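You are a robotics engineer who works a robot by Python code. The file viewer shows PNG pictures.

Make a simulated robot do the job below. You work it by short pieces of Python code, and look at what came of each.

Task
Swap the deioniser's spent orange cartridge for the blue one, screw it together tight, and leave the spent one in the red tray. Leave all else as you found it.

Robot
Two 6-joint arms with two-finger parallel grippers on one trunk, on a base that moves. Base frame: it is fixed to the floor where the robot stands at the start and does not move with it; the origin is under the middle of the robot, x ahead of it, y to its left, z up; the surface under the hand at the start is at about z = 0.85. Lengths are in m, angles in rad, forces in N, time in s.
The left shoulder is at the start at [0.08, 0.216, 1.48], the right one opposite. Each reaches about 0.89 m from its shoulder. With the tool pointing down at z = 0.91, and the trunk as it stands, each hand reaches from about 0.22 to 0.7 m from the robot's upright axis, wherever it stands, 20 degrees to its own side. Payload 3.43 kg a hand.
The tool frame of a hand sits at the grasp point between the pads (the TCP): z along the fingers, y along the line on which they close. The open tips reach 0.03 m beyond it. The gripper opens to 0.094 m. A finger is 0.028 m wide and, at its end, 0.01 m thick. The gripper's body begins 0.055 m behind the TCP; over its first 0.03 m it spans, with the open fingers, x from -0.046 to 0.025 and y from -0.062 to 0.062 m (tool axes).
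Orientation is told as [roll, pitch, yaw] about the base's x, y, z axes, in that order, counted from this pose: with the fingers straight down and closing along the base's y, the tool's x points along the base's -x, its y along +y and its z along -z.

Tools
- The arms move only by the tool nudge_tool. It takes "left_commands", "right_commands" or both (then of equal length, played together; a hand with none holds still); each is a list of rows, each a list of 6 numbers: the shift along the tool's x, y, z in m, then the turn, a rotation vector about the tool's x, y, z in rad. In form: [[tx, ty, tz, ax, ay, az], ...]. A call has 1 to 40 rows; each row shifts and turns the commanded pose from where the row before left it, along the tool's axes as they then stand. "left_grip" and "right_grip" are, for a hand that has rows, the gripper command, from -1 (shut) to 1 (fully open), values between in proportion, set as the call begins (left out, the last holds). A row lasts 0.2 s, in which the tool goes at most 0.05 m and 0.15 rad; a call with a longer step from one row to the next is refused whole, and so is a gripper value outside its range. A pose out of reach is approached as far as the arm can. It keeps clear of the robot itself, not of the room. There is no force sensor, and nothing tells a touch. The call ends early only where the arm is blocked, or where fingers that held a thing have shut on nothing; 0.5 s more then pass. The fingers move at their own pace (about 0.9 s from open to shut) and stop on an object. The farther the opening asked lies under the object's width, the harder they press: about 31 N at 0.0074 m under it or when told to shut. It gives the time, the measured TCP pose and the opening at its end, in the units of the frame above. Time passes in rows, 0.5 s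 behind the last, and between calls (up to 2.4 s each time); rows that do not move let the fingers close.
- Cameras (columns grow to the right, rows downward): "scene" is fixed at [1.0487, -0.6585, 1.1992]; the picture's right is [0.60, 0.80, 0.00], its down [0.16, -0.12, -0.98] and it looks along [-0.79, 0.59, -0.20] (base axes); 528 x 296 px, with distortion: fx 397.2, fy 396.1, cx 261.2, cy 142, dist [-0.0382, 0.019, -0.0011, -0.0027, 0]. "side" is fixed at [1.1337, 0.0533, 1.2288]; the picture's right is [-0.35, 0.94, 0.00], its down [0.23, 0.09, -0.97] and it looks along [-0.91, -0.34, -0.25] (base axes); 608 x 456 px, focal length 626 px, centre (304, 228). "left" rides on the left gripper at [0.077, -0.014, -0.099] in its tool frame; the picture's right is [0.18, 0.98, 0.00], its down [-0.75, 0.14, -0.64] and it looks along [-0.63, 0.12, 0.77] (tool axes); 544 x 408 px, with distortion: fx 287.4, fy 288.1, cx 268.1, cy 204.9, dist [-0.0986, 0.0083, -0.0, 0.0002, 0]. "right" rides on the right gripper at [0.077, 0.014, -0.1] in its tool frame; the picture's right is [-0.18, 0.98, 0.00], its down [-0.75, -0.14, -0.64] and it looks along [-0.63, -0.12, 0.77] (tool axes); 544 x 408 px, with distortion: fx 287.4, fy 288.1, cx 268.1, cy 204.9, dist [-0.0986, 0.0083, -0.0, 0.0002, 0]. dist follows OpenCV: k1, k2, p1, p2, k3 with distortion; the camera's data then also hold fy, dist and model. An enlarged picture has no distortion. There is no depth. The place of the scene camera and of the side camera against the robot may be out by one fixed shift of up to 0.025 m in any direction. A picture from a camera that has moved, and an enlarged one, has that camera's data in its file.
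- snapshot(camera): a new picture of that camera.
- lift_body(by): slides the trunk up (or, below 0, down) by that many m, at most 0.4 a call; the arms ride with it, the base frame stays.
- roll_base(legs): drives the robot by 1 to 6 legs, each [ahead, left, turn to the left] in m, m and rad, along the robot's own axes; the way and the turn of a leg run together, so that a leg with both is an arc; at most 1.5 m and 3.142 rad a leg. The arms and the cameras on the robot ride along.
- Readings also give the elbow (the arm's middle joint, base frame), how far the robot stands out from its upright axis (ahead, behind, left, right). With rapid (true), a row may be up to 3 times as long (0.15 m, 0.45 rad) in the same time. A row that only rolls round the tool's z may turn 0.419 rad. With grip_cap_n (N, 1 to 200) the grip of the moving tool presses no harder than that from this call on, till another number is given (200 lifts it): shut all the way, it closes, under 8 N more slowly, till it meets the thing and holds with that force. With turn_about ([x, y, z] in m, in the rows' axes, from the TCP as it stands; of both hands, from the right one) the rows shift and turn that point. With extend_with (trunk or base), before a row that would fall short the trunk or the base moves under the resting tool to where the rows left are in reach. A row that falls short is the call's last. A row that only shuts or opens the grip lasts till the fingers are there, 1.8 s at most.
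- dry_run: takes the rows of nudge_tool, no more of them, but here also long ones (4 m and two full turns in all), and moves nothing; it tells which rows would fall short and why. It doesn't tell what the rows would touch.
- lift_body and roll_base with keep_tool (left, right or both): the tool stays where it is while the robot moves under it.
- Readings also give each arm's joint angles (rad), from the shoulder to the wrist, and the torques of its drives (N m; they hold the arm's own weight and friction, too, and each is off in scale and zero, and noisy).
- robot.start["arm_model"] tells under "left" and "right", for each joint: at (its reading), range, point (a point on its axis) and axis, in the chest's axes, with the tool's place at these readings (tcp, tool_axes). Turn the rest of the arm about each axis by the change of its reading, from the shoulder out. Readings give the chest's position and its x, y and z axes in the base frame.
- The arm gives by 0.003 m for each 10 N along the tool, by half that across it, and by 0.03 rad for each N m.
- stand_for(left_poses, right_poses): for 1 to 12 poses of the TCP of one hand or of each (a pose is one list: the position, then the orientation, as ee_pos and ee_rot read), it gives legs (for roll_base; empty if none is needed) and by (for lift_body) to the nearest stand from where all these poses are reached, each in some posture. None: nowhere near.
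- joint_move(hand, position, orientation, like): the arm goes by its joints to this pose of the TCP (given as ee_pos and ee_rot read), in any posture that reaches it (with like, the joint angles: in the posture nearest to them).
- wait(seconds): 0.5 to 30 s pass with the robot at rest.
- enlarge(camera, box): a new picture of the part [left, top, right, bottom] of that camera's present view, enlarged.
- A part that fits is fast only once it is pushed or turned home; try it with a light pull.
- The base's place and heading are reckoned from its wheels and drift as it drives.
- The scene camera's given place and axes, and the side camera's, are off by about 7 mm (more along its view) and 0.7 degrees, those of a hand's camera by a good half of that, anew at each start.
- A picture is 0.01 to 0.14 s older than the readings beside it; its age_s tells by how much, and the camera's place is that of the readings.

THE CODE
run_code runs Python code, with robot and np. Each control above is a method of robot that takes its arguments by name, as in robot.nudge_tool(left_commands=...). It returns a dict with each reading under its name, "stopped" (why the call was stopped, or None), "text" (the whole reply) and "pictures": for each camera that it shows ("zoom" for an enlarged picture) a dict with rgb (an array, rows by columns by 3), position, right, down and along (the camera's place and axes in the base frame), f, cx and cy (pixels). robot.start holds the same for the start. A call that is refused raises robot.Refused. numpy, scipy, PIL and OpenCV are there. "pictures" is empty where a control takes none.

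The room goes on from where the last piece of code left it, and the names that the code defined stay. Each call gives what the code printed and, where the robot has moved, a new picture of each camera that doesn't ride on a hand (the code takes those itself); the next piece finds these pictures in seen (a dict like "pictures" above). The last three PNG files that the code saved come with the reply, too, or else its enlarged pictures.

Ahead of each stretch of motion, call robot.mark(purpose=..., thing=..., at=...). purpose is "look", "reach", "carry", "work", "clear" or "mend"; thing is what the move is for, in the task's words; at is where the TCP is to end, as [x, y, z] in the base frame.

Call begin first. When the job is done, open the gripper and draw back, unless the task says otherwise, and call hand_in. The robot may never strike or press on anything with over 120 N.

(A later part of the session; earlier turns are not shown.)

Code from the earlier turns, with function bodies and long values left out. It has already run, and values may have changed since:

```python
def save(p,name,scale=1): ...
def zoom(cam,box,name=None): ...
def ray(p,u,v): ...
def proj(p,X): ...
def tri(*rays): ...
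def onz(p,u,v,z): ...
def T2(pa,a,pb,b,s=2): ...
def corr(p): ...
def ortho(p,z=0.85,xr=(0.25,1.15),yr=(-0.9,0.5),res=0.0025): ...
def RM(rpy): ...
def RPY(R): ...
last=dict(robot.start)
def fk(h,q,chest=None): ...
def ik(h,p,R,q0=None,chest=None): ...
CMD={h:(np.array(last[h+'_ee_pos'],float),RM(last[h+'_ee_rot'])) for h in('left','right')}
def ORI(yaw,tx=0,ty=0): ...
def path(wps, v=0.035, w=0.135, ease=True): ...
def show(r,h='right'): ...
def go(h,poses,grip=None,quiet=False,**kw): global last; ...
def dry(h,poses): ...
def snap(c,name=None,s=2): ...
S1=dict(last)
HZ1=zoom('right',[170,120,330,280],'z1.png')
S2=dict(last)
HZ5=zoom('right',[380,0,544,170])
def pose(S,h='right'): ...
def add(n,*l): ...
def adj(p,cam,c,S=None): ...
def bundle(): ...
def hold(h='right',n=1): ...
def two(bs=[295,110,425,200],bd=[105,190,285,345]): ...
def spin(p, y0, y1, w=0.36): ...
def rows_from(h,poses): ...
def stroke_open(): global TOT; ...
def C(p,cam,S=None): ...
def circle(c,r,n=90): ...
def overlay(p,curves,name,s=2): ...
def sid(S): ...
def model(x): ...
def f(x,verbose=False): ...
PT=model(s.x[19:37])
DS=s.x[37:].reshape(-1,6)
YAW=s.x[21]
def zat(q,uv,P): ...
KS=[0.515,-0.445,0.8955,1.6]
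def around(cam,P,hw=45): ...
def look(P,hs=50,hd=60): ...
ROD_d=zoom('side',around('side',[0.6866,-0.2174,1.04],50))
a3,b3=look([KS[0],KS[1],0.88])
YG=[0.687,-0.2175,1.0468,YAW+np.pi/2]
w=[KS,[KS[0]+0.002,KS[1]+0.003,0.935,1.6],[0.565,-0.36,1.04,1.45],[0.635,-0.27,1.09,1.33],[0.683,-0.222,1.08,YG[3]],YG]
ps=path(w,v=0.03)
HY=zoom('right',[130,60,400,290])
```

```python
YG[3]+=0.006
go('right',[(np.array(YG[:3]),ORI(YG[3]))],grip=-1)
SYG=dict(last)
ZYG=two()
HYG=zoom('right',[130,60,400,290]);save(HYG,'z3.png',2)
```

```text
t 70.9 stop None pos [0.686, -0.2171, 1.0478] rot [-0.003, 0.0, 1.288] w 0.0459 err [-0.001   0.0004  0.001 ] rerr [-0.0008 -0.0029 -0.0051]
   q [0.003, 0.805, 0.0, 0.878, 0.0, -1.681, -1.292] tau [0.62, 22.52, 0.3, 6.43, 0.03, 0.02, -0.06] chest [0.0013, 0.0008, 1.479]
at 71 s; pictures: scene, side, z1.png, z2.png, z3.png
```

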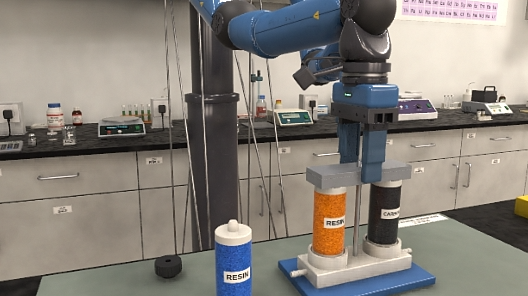

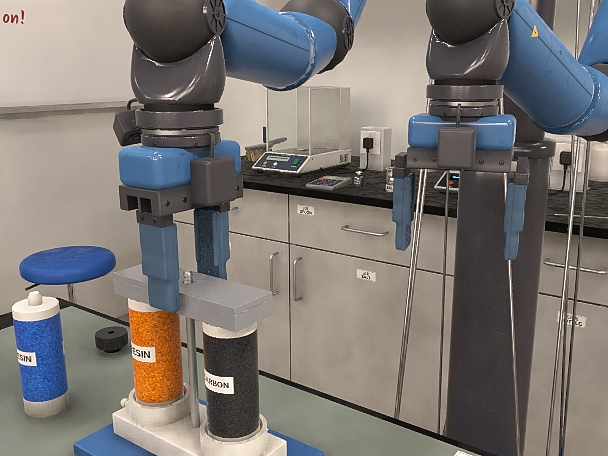

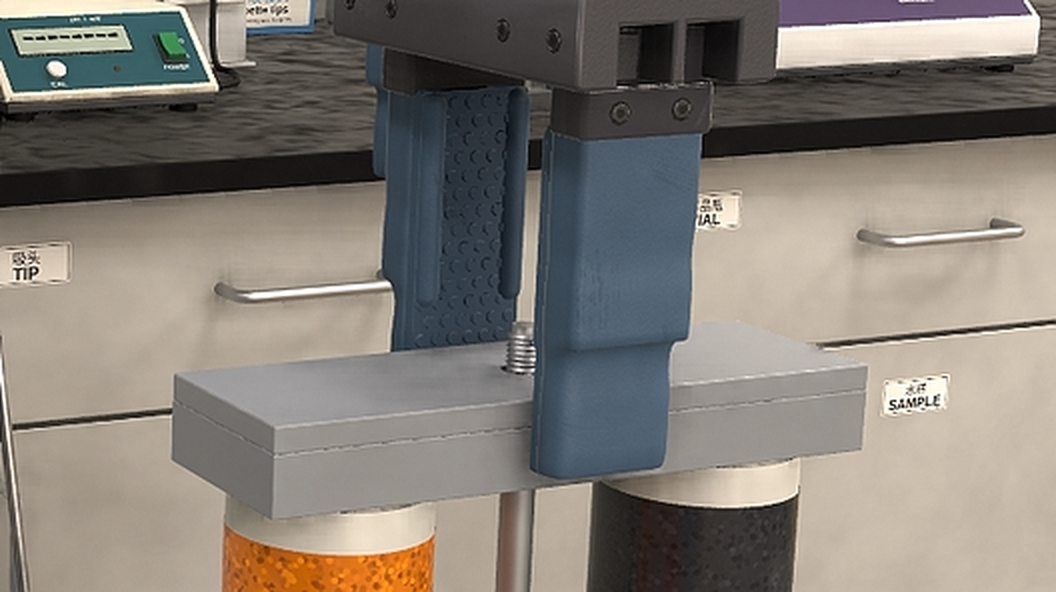

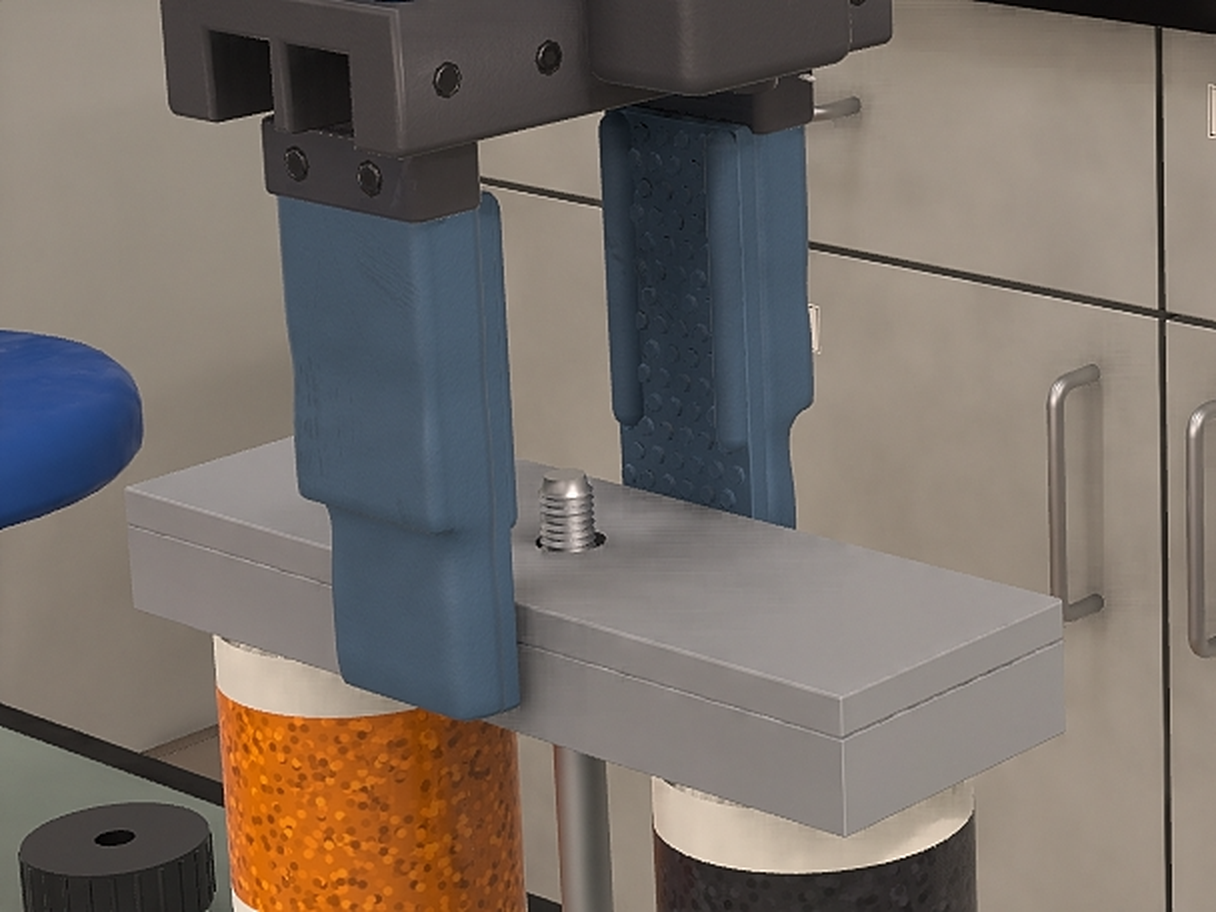

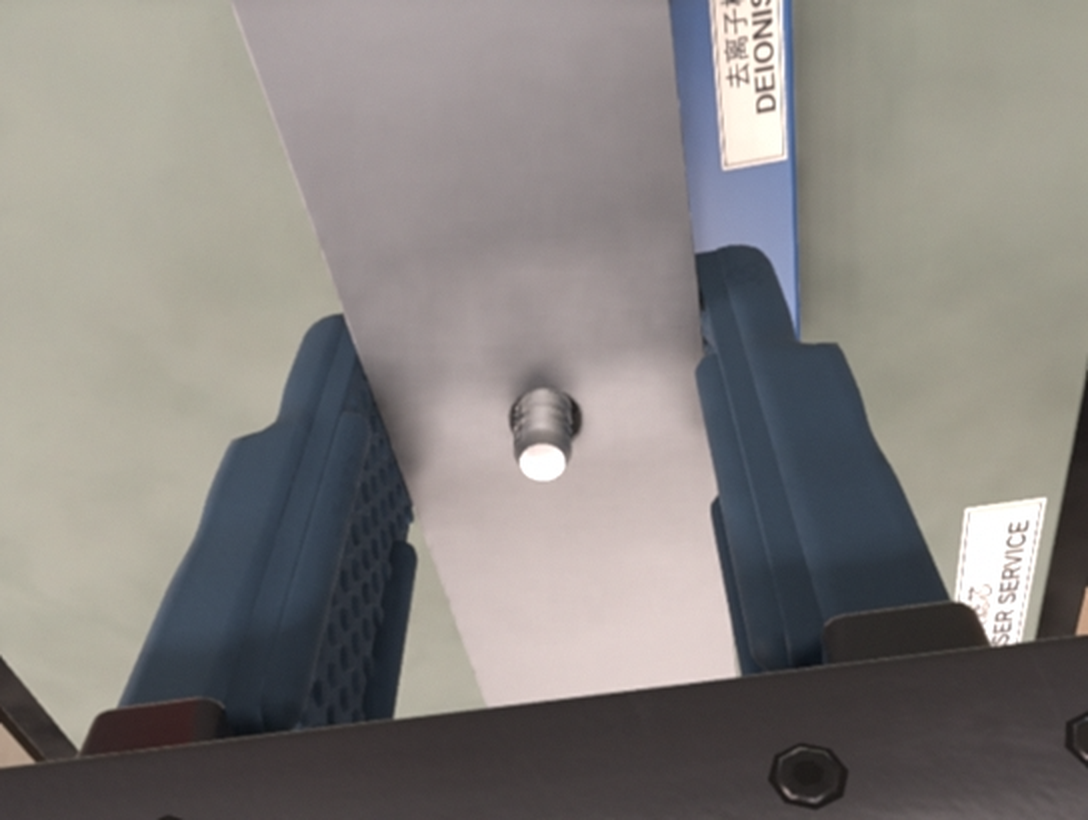

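```python
YS=[0.553,-0.305,0.8915,YG[3]]
robot.mark(purpose='carry',thing="the top yoke, to the mat",at=YS[:3])
YU=[YG[0]+0.0003,YG[1],YG[2]+0.04,YG[3]]
go('right',path([YG,YU],v=0.012))
SYU=dict(last);ZYU=two()
```

```text
t 72.4 stop None pos [0.6864, -0.2172, 1.0867] rot [-0.003, 0.0, 1.288] w 0.0459 err [-0.0009  0.0003 -0.0001] rerr [-0.0008 -0.0029 -0.0051]
   q [0.003, 0.813, 0.0, 0.984, 0.0, -1.796, -1.292] tau [0.75, 24.34, -0.13, 6.99, -0.06, -0.01, -0.08] chest [0.0017, 0.0007, 1.479]
at 72 s; pictures: scene, side, z1.png, z2.png
```

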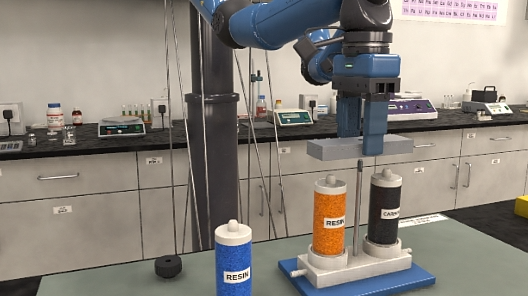

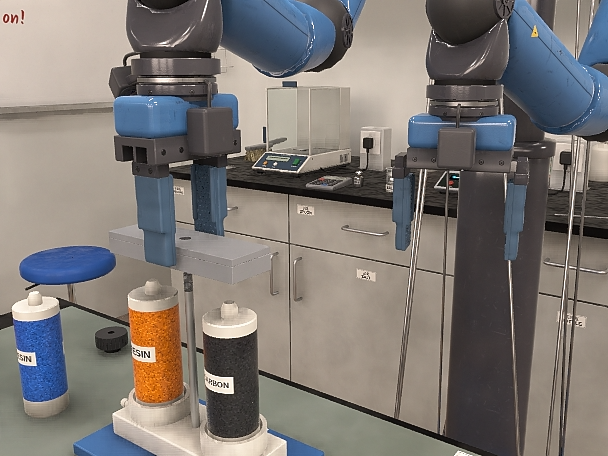

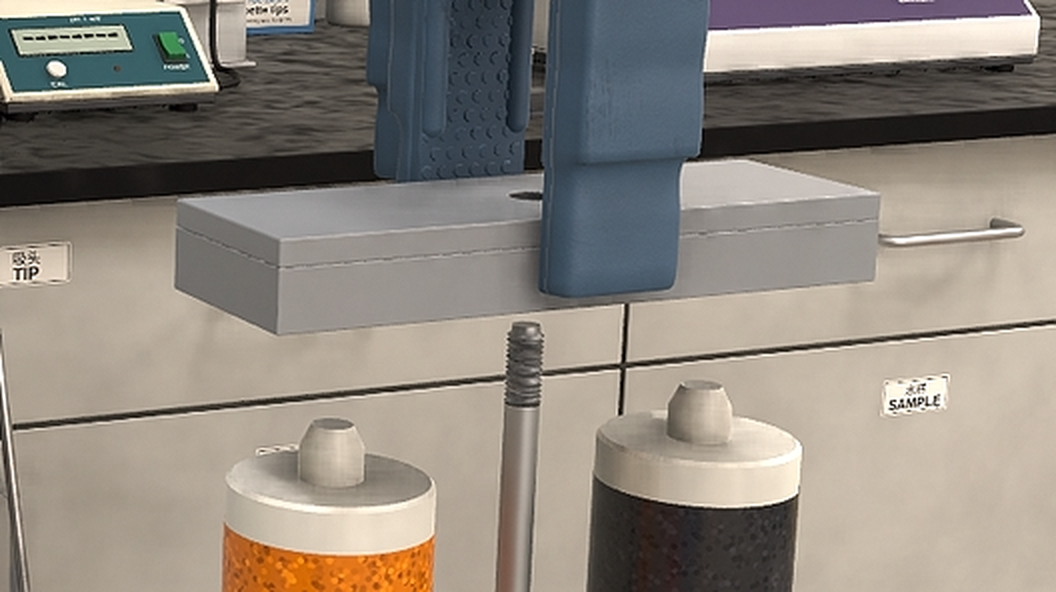

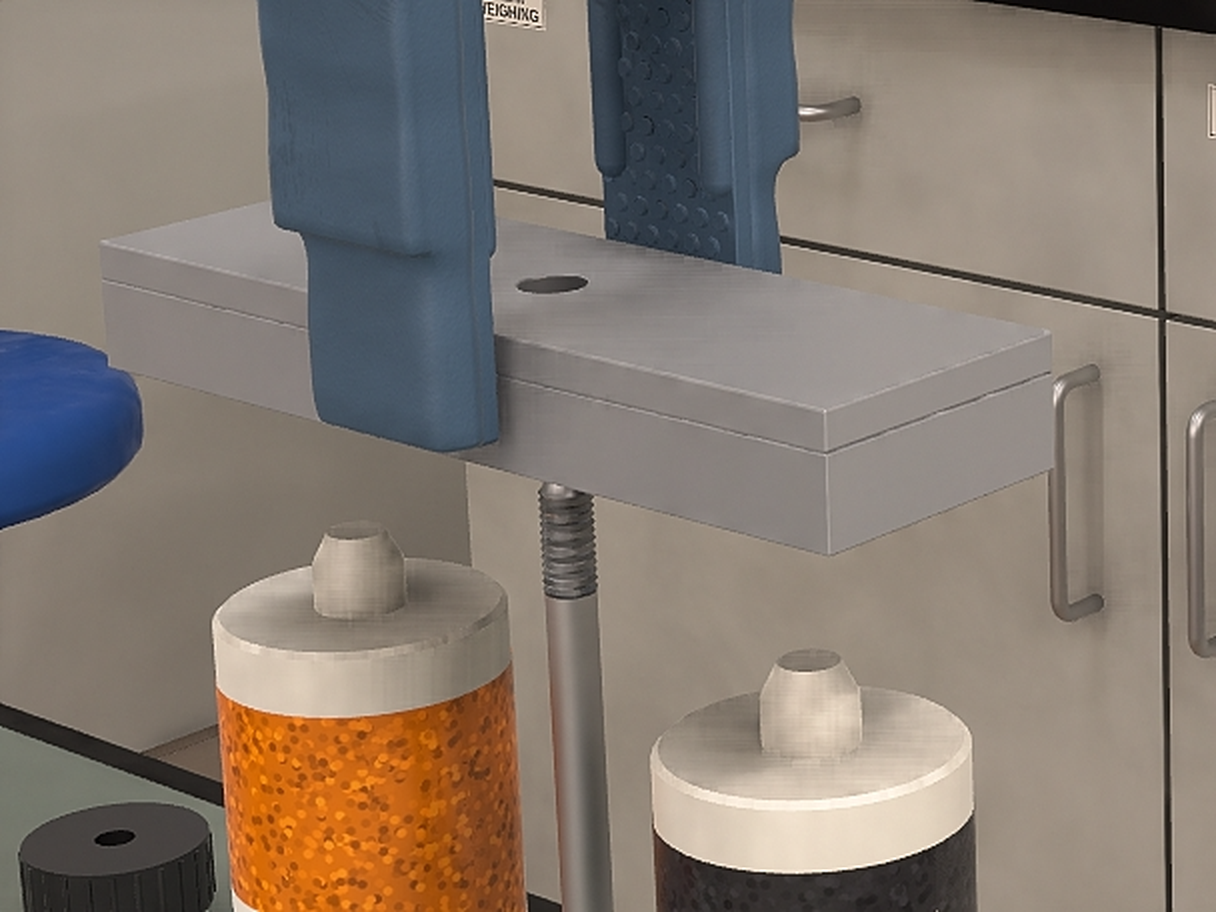

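```python
def TC(Z,a,b): return tri(ray(C(Z[0],'scene'),a[0]/2,a[1]/2),ray(C(Z[1],'side'),b[0]/2,b[1]/2))
ON,e=TC(ZYU,(332,425),(357,530));CN,e2=TC(ZYU,(701,386),(809,660));RT,e3=TC(ZYG,(526,326),(565,476));print(ON,e,CN,e2,RT,e3)
YS=[0.54,-0.303,0.890,YG[3]]
w=[YU,[0.64,-0.228,1.089,YG[3]],[0.57,-0.28,1.03,YG[3]],[0.541,-0.302,0.93,YG[3]],[YS[0],YS[1],0.898,YG[3]]]
ps=path(w,v=0.028)+[(np.array([YS[0],YS[1],z]),ORI(YG[3])) for z in (0.893,0.890)]
print(min(ik('right',p,R)[0][5] for p,R in ps))
go('right',ps)
SYS=dict(last);ZYS=look([YS[0],YS[1],0.88],60,80)
```

```text
[ 0.6732 -0.2631  1.0261] [0.00013470504027580775, 0.00013470504027565097] [ 0.7001 -0.1719  1.0261] [0.00011967726143179833, 0.00011967726143198835] [ 0.6867 -0.2174  1.044 ] [8.446647981811932e-05, 8.446647981793706e-05]
-1.976263219701347
t 75.8 stop None pos [0.5402, -0.3029, 0.8928] rot [-0.003, 0.0, 1.288] w 0.0459 err [0.0002 0.0001 0.0028] rerr [-0.0008 -0.0029 -0.0051]
   q [0.187, 0.328, 0.0, 1.197, 0.0, -1.525, -1.473] tau [0.2, 14.69, -0.02, 5.38, -0.38, 0.26, 0.03] chest [0.0009, 0.0011, 1.4791]
at 76 s; pictures: scene, side, z1.png, z2.png
```

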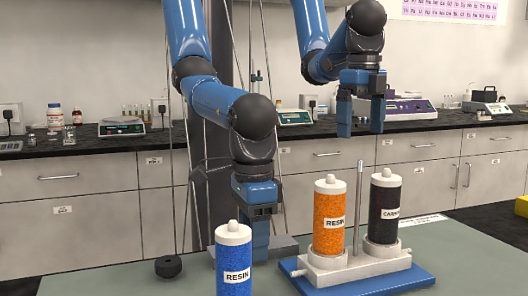

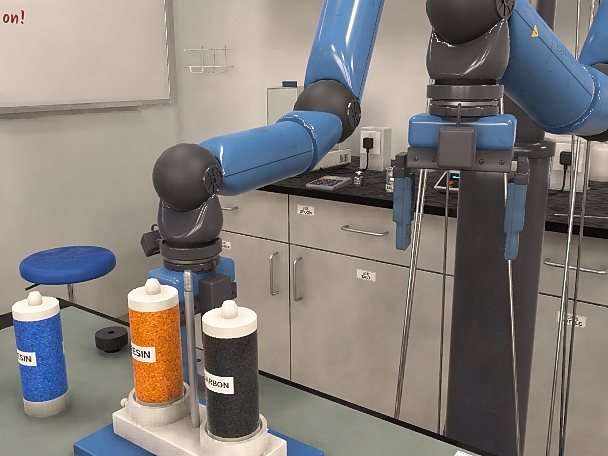

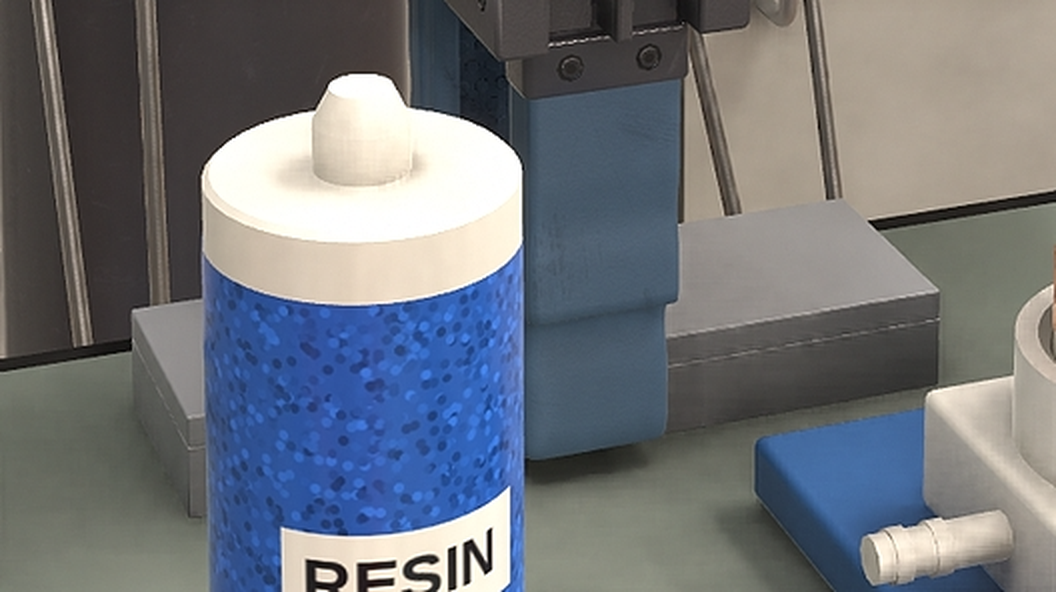

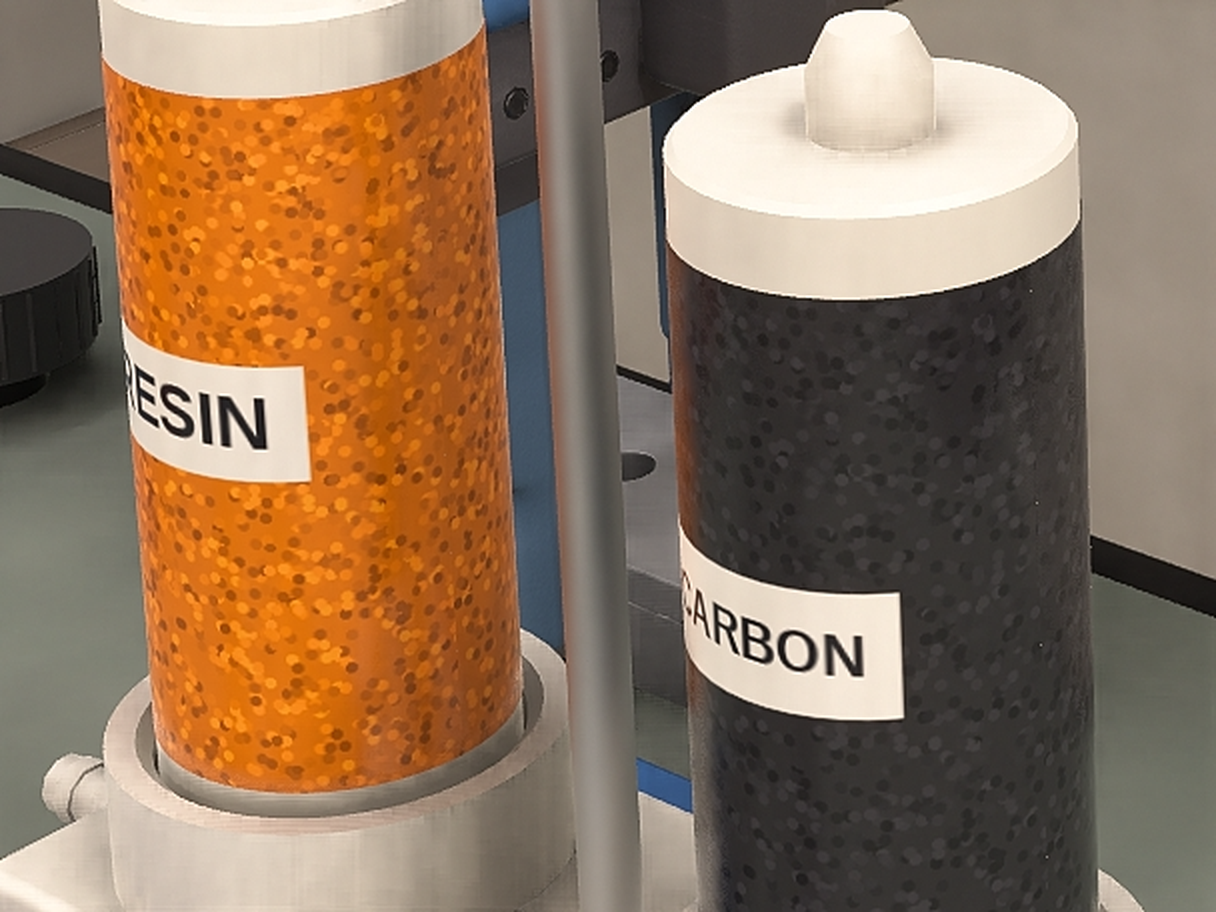

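```python
q1=C(HZ1,'right',S1);q5=adj(C(HZ5,'right',S2),'x',DS[2])
print('rim corner',tri(ray(q1,635/2,447/2),ray(q5,890/2,205/2)))
for uv in [(622,366),(820,513),(230,640)]: print('bottom',onz(q1,uv[0]/2,uv[1]/2,0.86))
for uv in [(635,447),(841,600),(222,727)]: print('rim',onz(q1,uv[0]/2,uv[1]/2,0.89))
print('floor corner',onz(q1,775/2,549/2,0.862))
def TW(c,psi,phi,back=0.0):
    tx,ty=phi*np.sin(psi),-phi*np.cos(psi);R=ORI(psi,tx,ty)
    p=np.array(c)-0.017*R[:,2]-back*np.array([np.cos(psi),np.sin(psi),0])
    return [*p,psi,tx,ty]
PHI=np.radians(52);PSI=-0.12
OC=np.array([ON[0]+0.0004,ON[1],0.988])
OG=TW(OC,PSI,PHI);OP=TW(OC,PSI,PHI,0.055)
w=[YS,[0.54,-0.302,0.925,YG[3]],[0.555,-0.268,0.982,0.4,OG[4]*0.62,OG[5]*0.62],OP]
ps=path(w,v=0.028);q=None
for p,R in ps:
    q,e=ik('right',p,R,q);print(p,q,round(e,4))
TT=TW([0.775,-0.555,1.10],-0.28,PHI);print(ik('right',np.array(TT[:3]),ORI(*TT[3:]),q))
dry('right',ps)
```

```text
rim corner (array([ 0.7413, -0.4642,  0.9003]), [0.00021568838489031492, 0.00021568838489016213])
bottom [ 0.7439 -0.4665  0.86  ]
bottom [ 0.8483 -0.493   0.86  ]
bottom [ 0.6887 -0.6485  0.86  ]
rim [ 0.7481 -0.4719  0.89  ]
rim [ 0.8578 -0.503   0.89  ]
rim [ 0.6928 -0.6599  0.89  ]
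floor corner [ 0.8436 -0.5148  0.862 ]
[ 0.54   -0.3029  0.8993] [ 0.19    0.3255 -0.      1.224   0.0002 -1.5499 -1.4831] 0.0
[ 0.54   -0.3024  0.9178] [ 0.189   0.319  -0.      1.2919  0.0002 -1.6113 -1.4821] 0.0
[ 0.5406 -0.2983  0.9427] [ 0.1813  0.2931 -0.      1.4071  0.0025 -1.663  -1.4137] 0.0
[ 0.542  -0.2935  0.9533] [ 0.1719  0.2533  0.      1.4932  0.0058 -1.6385 -1.2902] 0.0
[ 0.5434 -0.289   0.9599] [ 0.1629  0.2155 -0.      1.5595  0.0078 -1.5959 -1.1673] 0.0
[ 0.545  -0.2847  0.9649] [ 0.1536  0.1789 -0.      1.6145  0.0085 -1.5431 -1.0445] 0.0
[ 0.5468 -0.2806  0.9691] [ 0.1441  0.1434 -0.      1.6608  0.0078 -1.4826 -0.9218] 0.0
[ 0.5488 -0.2766  0.9729] [ 0.1342  0.1092 -0.      1.6996  0.0057 -1.4156 -0.7988] 0.0
[ 0.5511 -0.2728  0.9766] [ 0.1239  0.0767  0.      1.7316  0.002  -1.3433 -0.6756] 0.0
[ 0.5539 -0.2692  0.9805] [ 0.1134  0.0466  0.      1.7573 -0.0033 -1.2666 -0.5521] 0.0
[ 0.5583 -0.2659  0.9849] [ 0.1027  0.0222  0.      1.774  -0.0105 -1.186  -0.4282] 0.0
[ 0.5667 -0.2628  0.9891] [ 0.0911  0.0099 -0.      1.7725 -0.0203 -1.0989 -0.3026] 0.0
[ 0.5781 -0.2599  0.9928] [ 0.0793  0.0079 -0.      1.755  -0.0329 -1.0056 -0.1753] 0.0
[ 0.5915 -0.2573  0.996 ] [ 0.0679  0.0134 -0.      1.7245 -0.0487 -0.9067 -0.046 ] 0.0
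[ 0.601  -0.2556  0.9977] [ 0.0608  0.02    0.      1.6982 -0.0613 -0.8377  0.0418] 0.0
[ 0.6057 -0.2549  0.9985] [ 0.0573  0.0239 -0.      1.6836 -0.0684 -0.8024  0.0863] 0.0
(array([ 0.5067,  0.7855, -0.    ,  0.861 ,  0.2577, -0.7687, -0.3283]), np.float64(1.2366561964808493e-13))
every row is in reach
at 76 s; pictures: scene, side
```

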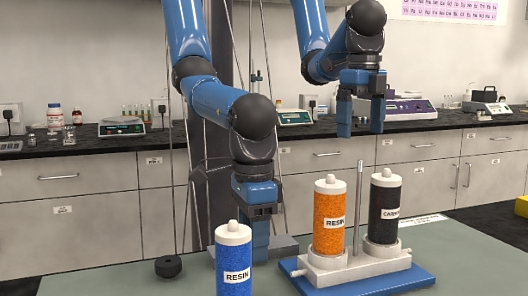

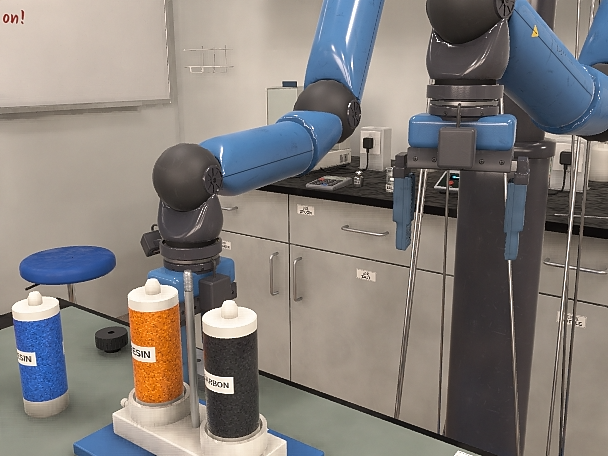

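```python
robot.mark(purpose='clear',thing="the top yoke",at=YS[:3])
go('right',hold(),grip=0.24)
ZYS2=look([YS[0],YS[1],0.88],60,80);HYS2=zoom('right',[130,60,400,290]);SYS2=dict(last)
robot.mark(purpose='reach',thing="the spent orange cartridge",at=[float(v) for v in OG[:3]])
go('right',ps)
SOP=dict(last);HOP=snap('right','r.png')
ZOP=look([0.64,-0.258,1.0],60,90)
```

```text
t 76.6 stop None pos [0.5403, -0.302, 0.8911] rot [-0.001, 0.0, 1.288] w 0.058 err [0.0003 0.001  0.0011] rerr [-0.0003 -0.001  -0.0051]
   q [0.187, 0.33, 0.0, 1.194, 0.0, -1.522, -1.473] tau [0.57, 14.92, -0.13, 6.92, -0.06, -0.02, -0.04] chest [0.0011, -0.0003, 1.4798]
t 80.2 stop None pos [0.6057, -0.2542, 0.9989] rot [-0.001, -0.911, -0.13] w 0.058 err [-0.      0.0007  0.0004] rerr [-0.001  -0.0033 -0.0108]
   q [0.047, 0.026, 0.0, 1.684, -0.091, -0.803, 0.112] tau [1.27, 10.62, -0.16, 7.68, -0.02, 0.93, -0.09] chest [0.0006, 0.0, 1.4799]
at 80 s; pictures: scene, side, r.png, z1.png, z2.png
```

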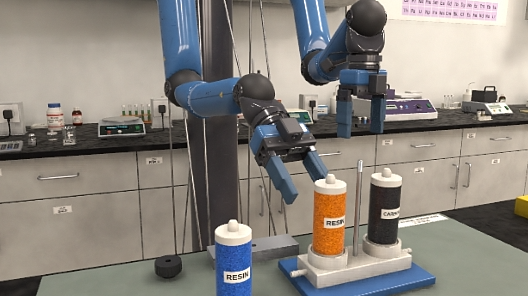

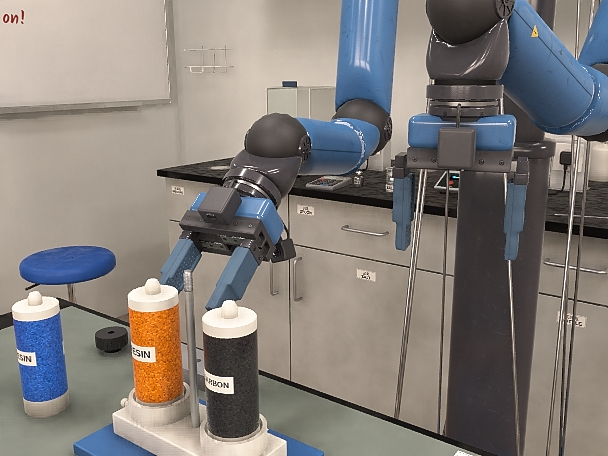

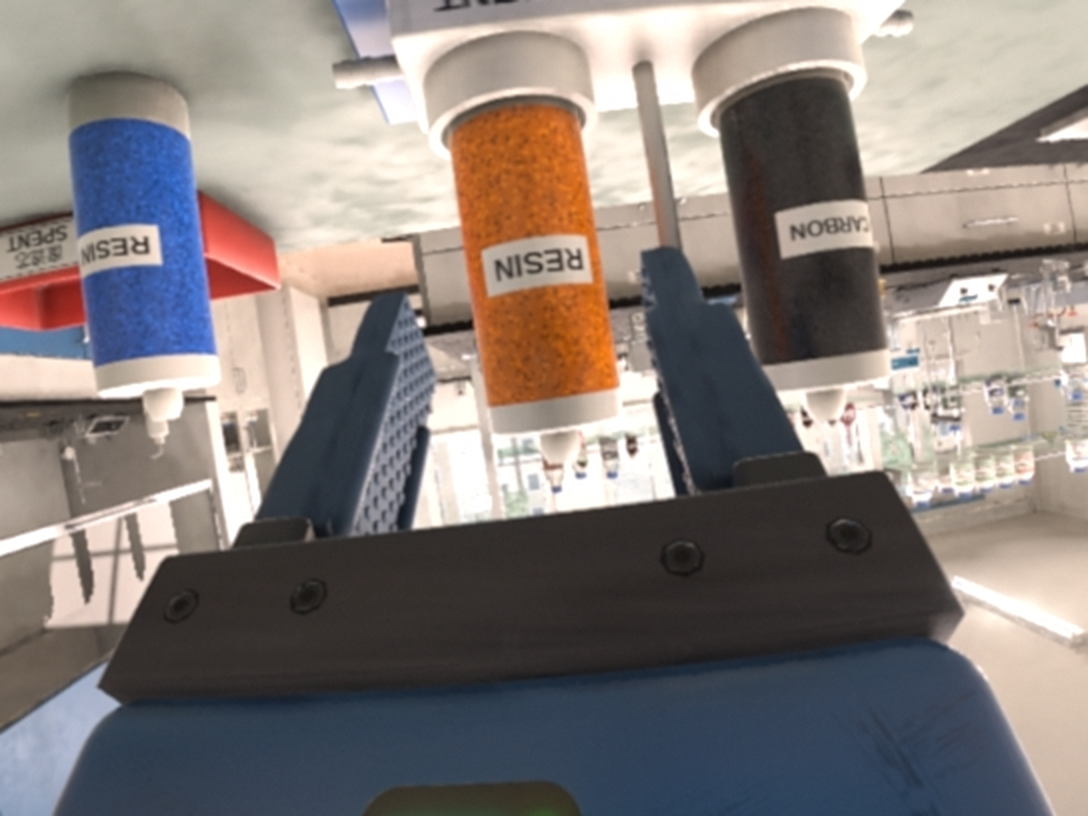

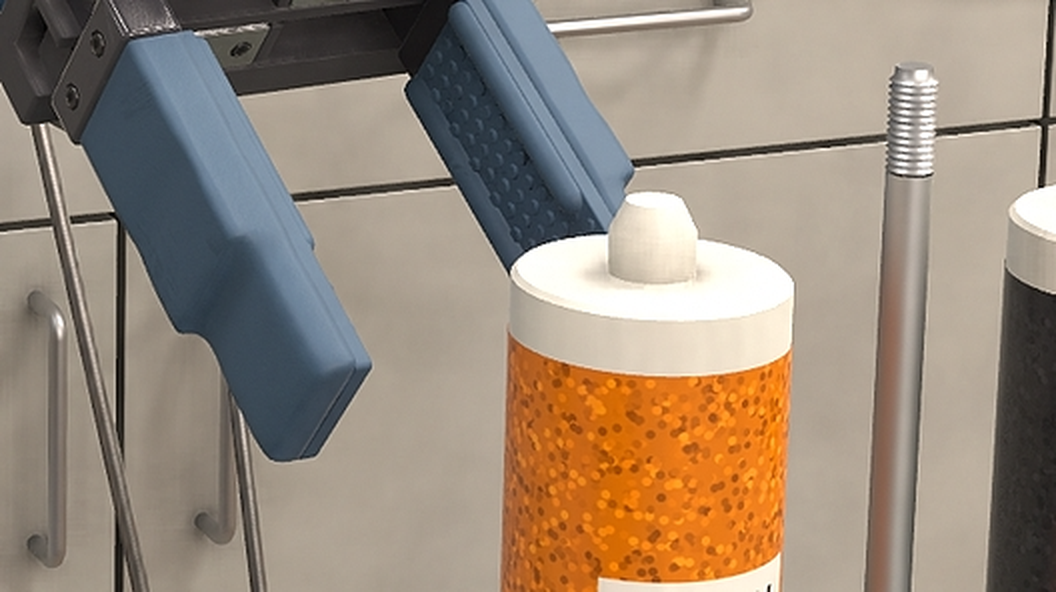

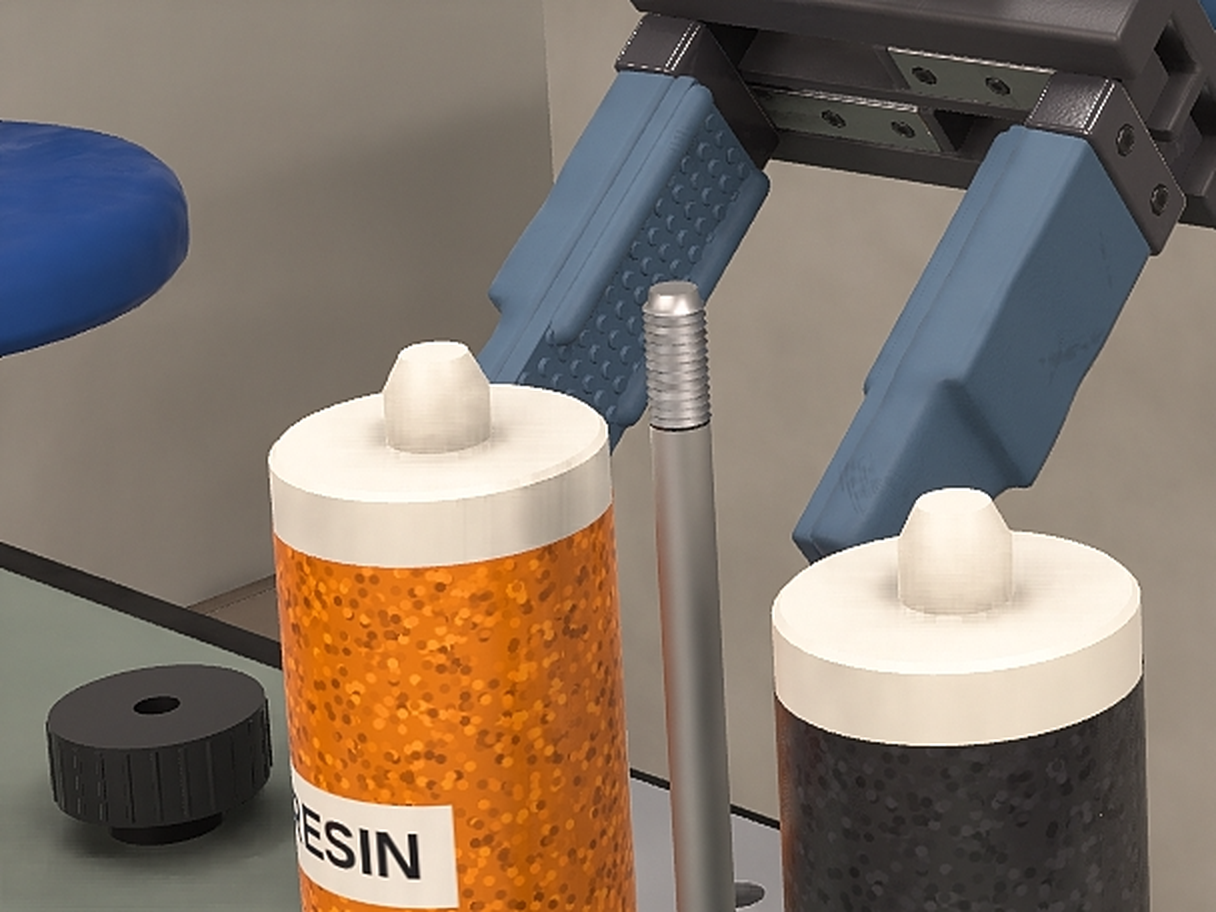

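```python
P,R=pose(SOP);hw=0.0135
print(proj(C(ZOP[0],'scene'),P+R@[-hw,-0.0293,0.03])*2,(372,365))
print(proj(C(ZOP[1],'side'),P+R@[-hw,0.0293,0.03])*2,(792,537))
q=C(HOP,'right',SOP)
print(proj(q,ON)*2,(563,463),proj(q,CN)*2,(828,420),proj(q,PT['blue'])*2,(164,420))
```

```text
[[369.0912 373.4604]] (372, 365)
[[785.1038 544.4915]] (792, 537)
[[559.5727 460.0435]] (563, 463) [[825.2509 417.7661]] (828, 420) [[159.0284 418.9414]] (164, 420)
at 80 s; pictures: none, as the robot has not moved
```

```python
def sync(h='right',pos=False):
    P,R=pose(last,h);CMD[h]=(P if pos else CMD[h][0],R)
sync()
OG[1]-=0.0006
go('right',path([OP,OG],v=0.018))
go('right',hold(),grip=-1)
SOG=dict(last);HOG=snap('right','r.png');HOGz=zoom('right',[150,0,400,290])
ZOG=look([0.66,-0.26,0.97],110,110)
```

```text
t 81.7 stop None pos [0.6601, -0.2618, 0.9983] rot [0.004, -0.905, -0.126] w 0.058 err [-0.0002  0.0002 -0.0002] rerr [ 0.0028  0.0022 -0.0029]
   q [0.065, 0.18, 0.0, 1.494, -0.059, -0.773, 0.08] tau [0.88, 13.35, 0.03, 7.81, 0.01, 0.89, -0.08] chest [0.0007, 0.0, 1.4799]
t 83.0 stop None pos [0.6601, -0.2621, 0.9988] rot [0.008, -0.906, -0.127] w 0.0472 err [-0.0002 -0.0001  0.0003] rerr [ 0.0051  0.001  -0.0007]
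   q [0.066, 0.18, 0.0, 1.496, -0.056, -0.771, 0.079] tau [0.42, 13.24, 0.07, 7.26, -0.07, 0.8, -0.08] chest [-0.0001, 0.0001, 1.4799]
at 83 s; pictures: scene, side, r.png, z1.png, z2.png
```

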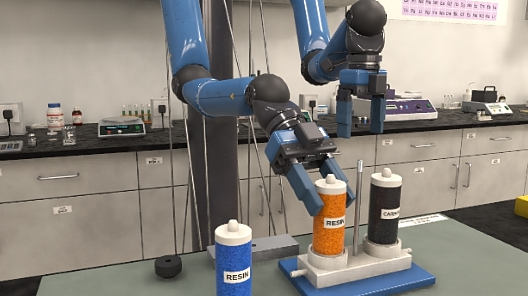

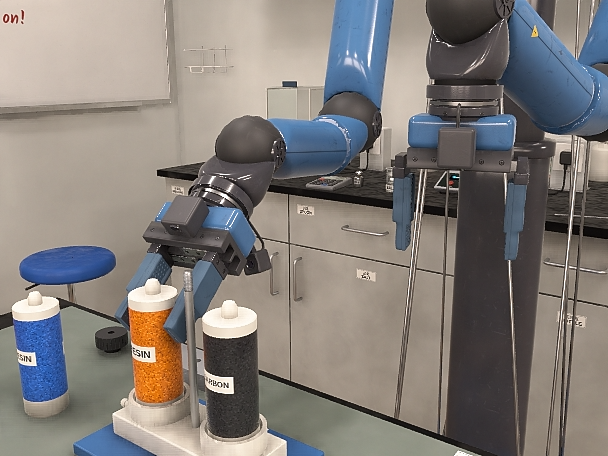

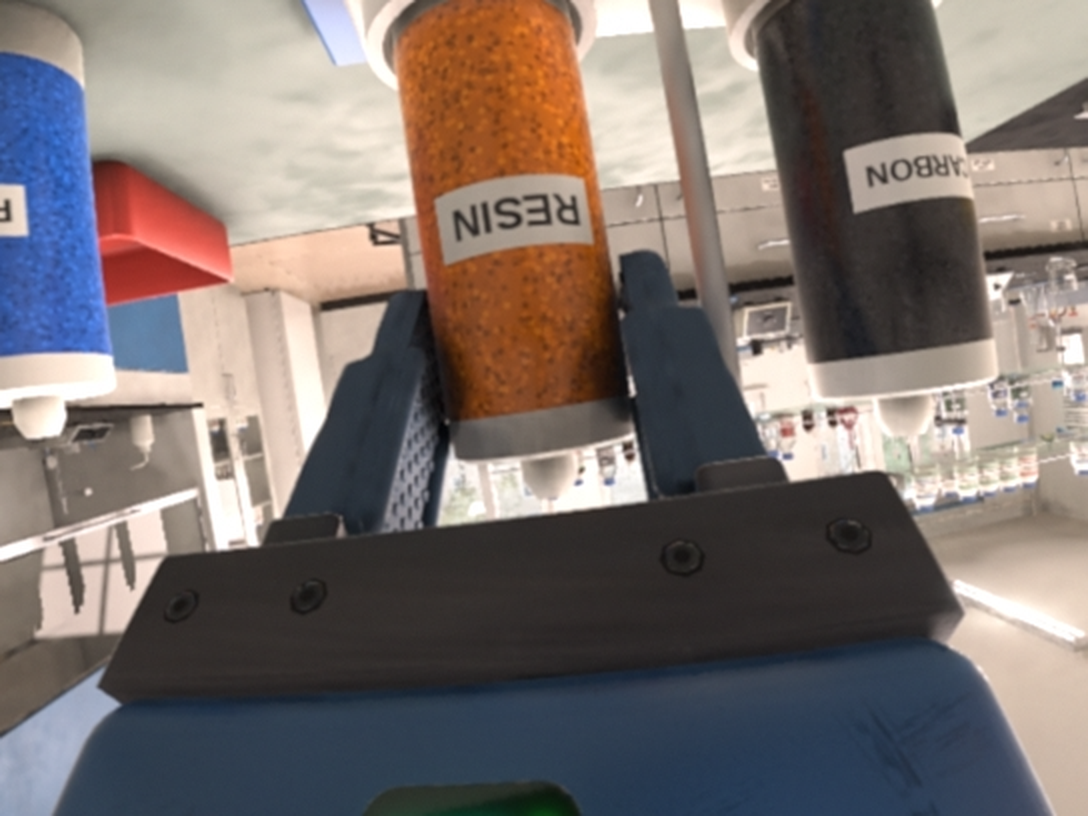

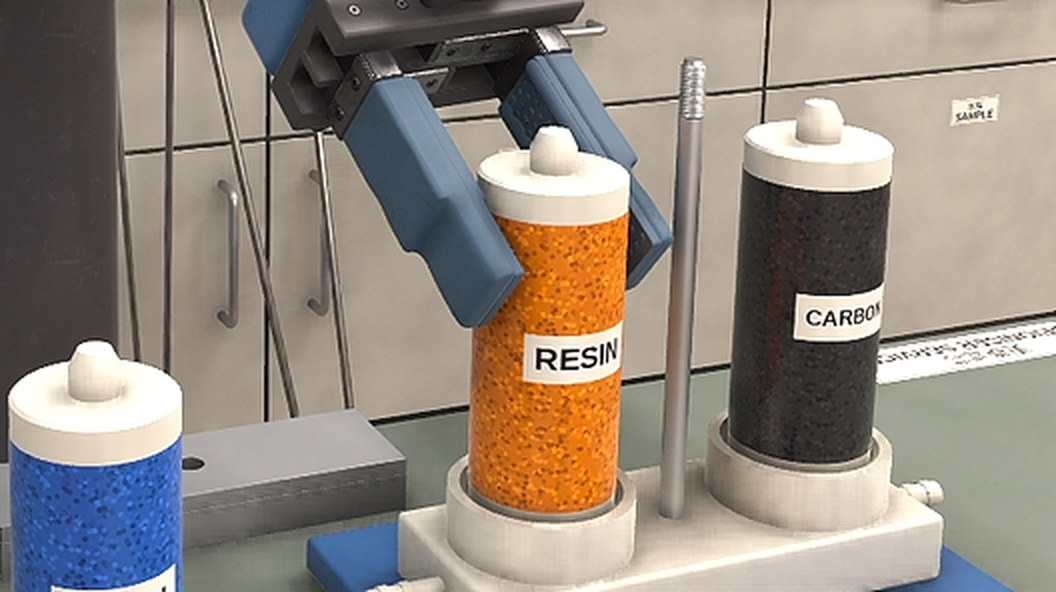

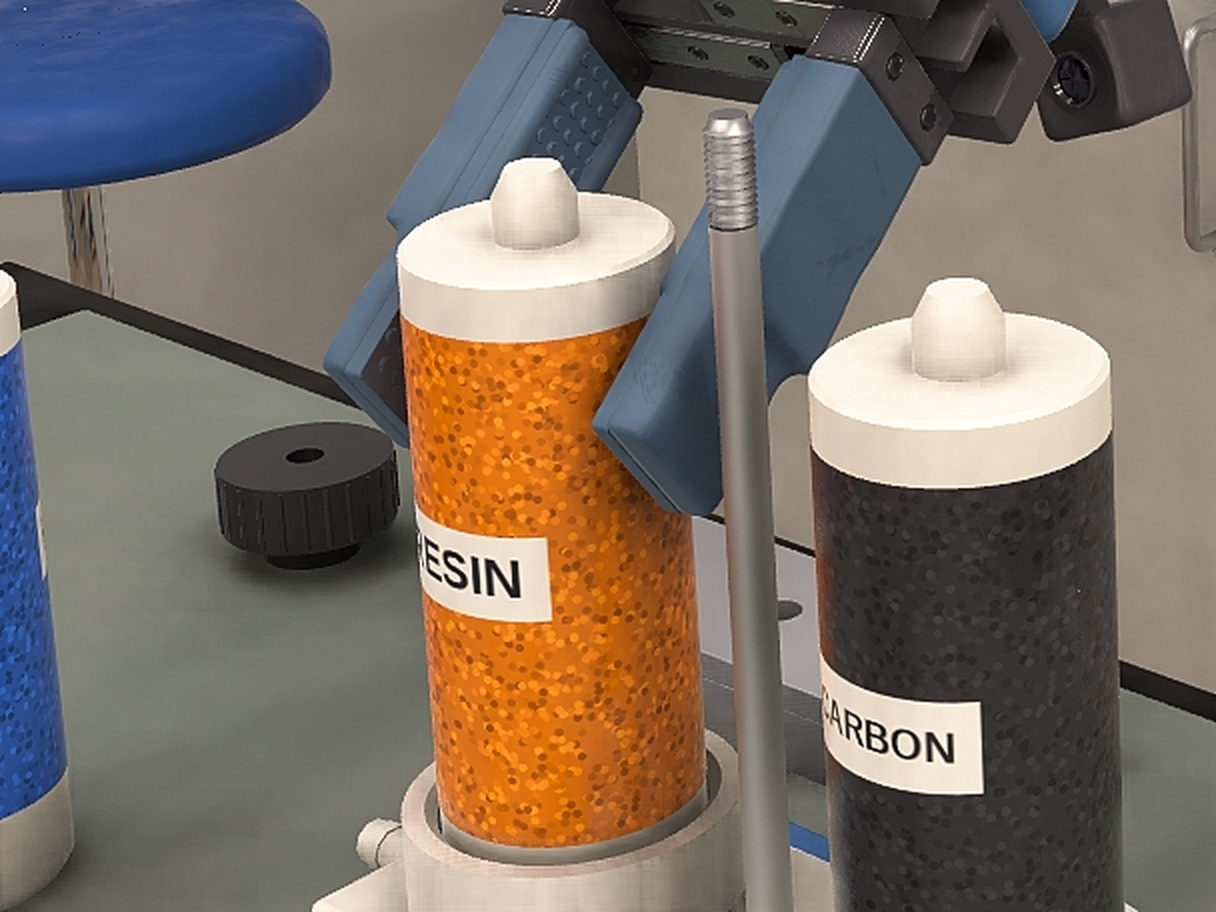

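```python
robot.mark(purpose='carry',thing="the spent orange cartridge, to the red tray",at=[0.758,-0.552,0.967])
OU=list(OG);OU[2]+=0.04
go('right',path([OG,OU],v=0.012))
SOU=dict(last);HOU=snap('right','r.png')
ZOU=look([0.66,-0.26,0.97],110,130)
```

```text
t 84.5 stop None pos [0.6595, -0.2619, 1.0382] rot [0.008, -0.906, -0.127] w 0.0472 err [-0.0008  0.0001 -0.0003] rerr [ 0.0051  0.001  -0.0007]
   q [0.063, 0.185, 0.0, 1.614, -0.052, -0.899, 0.073] tau [0.79, 15.25, 0.08, 8.34, -0.07, 1.27, -0.09] chest [0.0004, -0.0001, 1.4799]
at 85 s; pictures: scene, side, r.png, z1.png, z2.png
```

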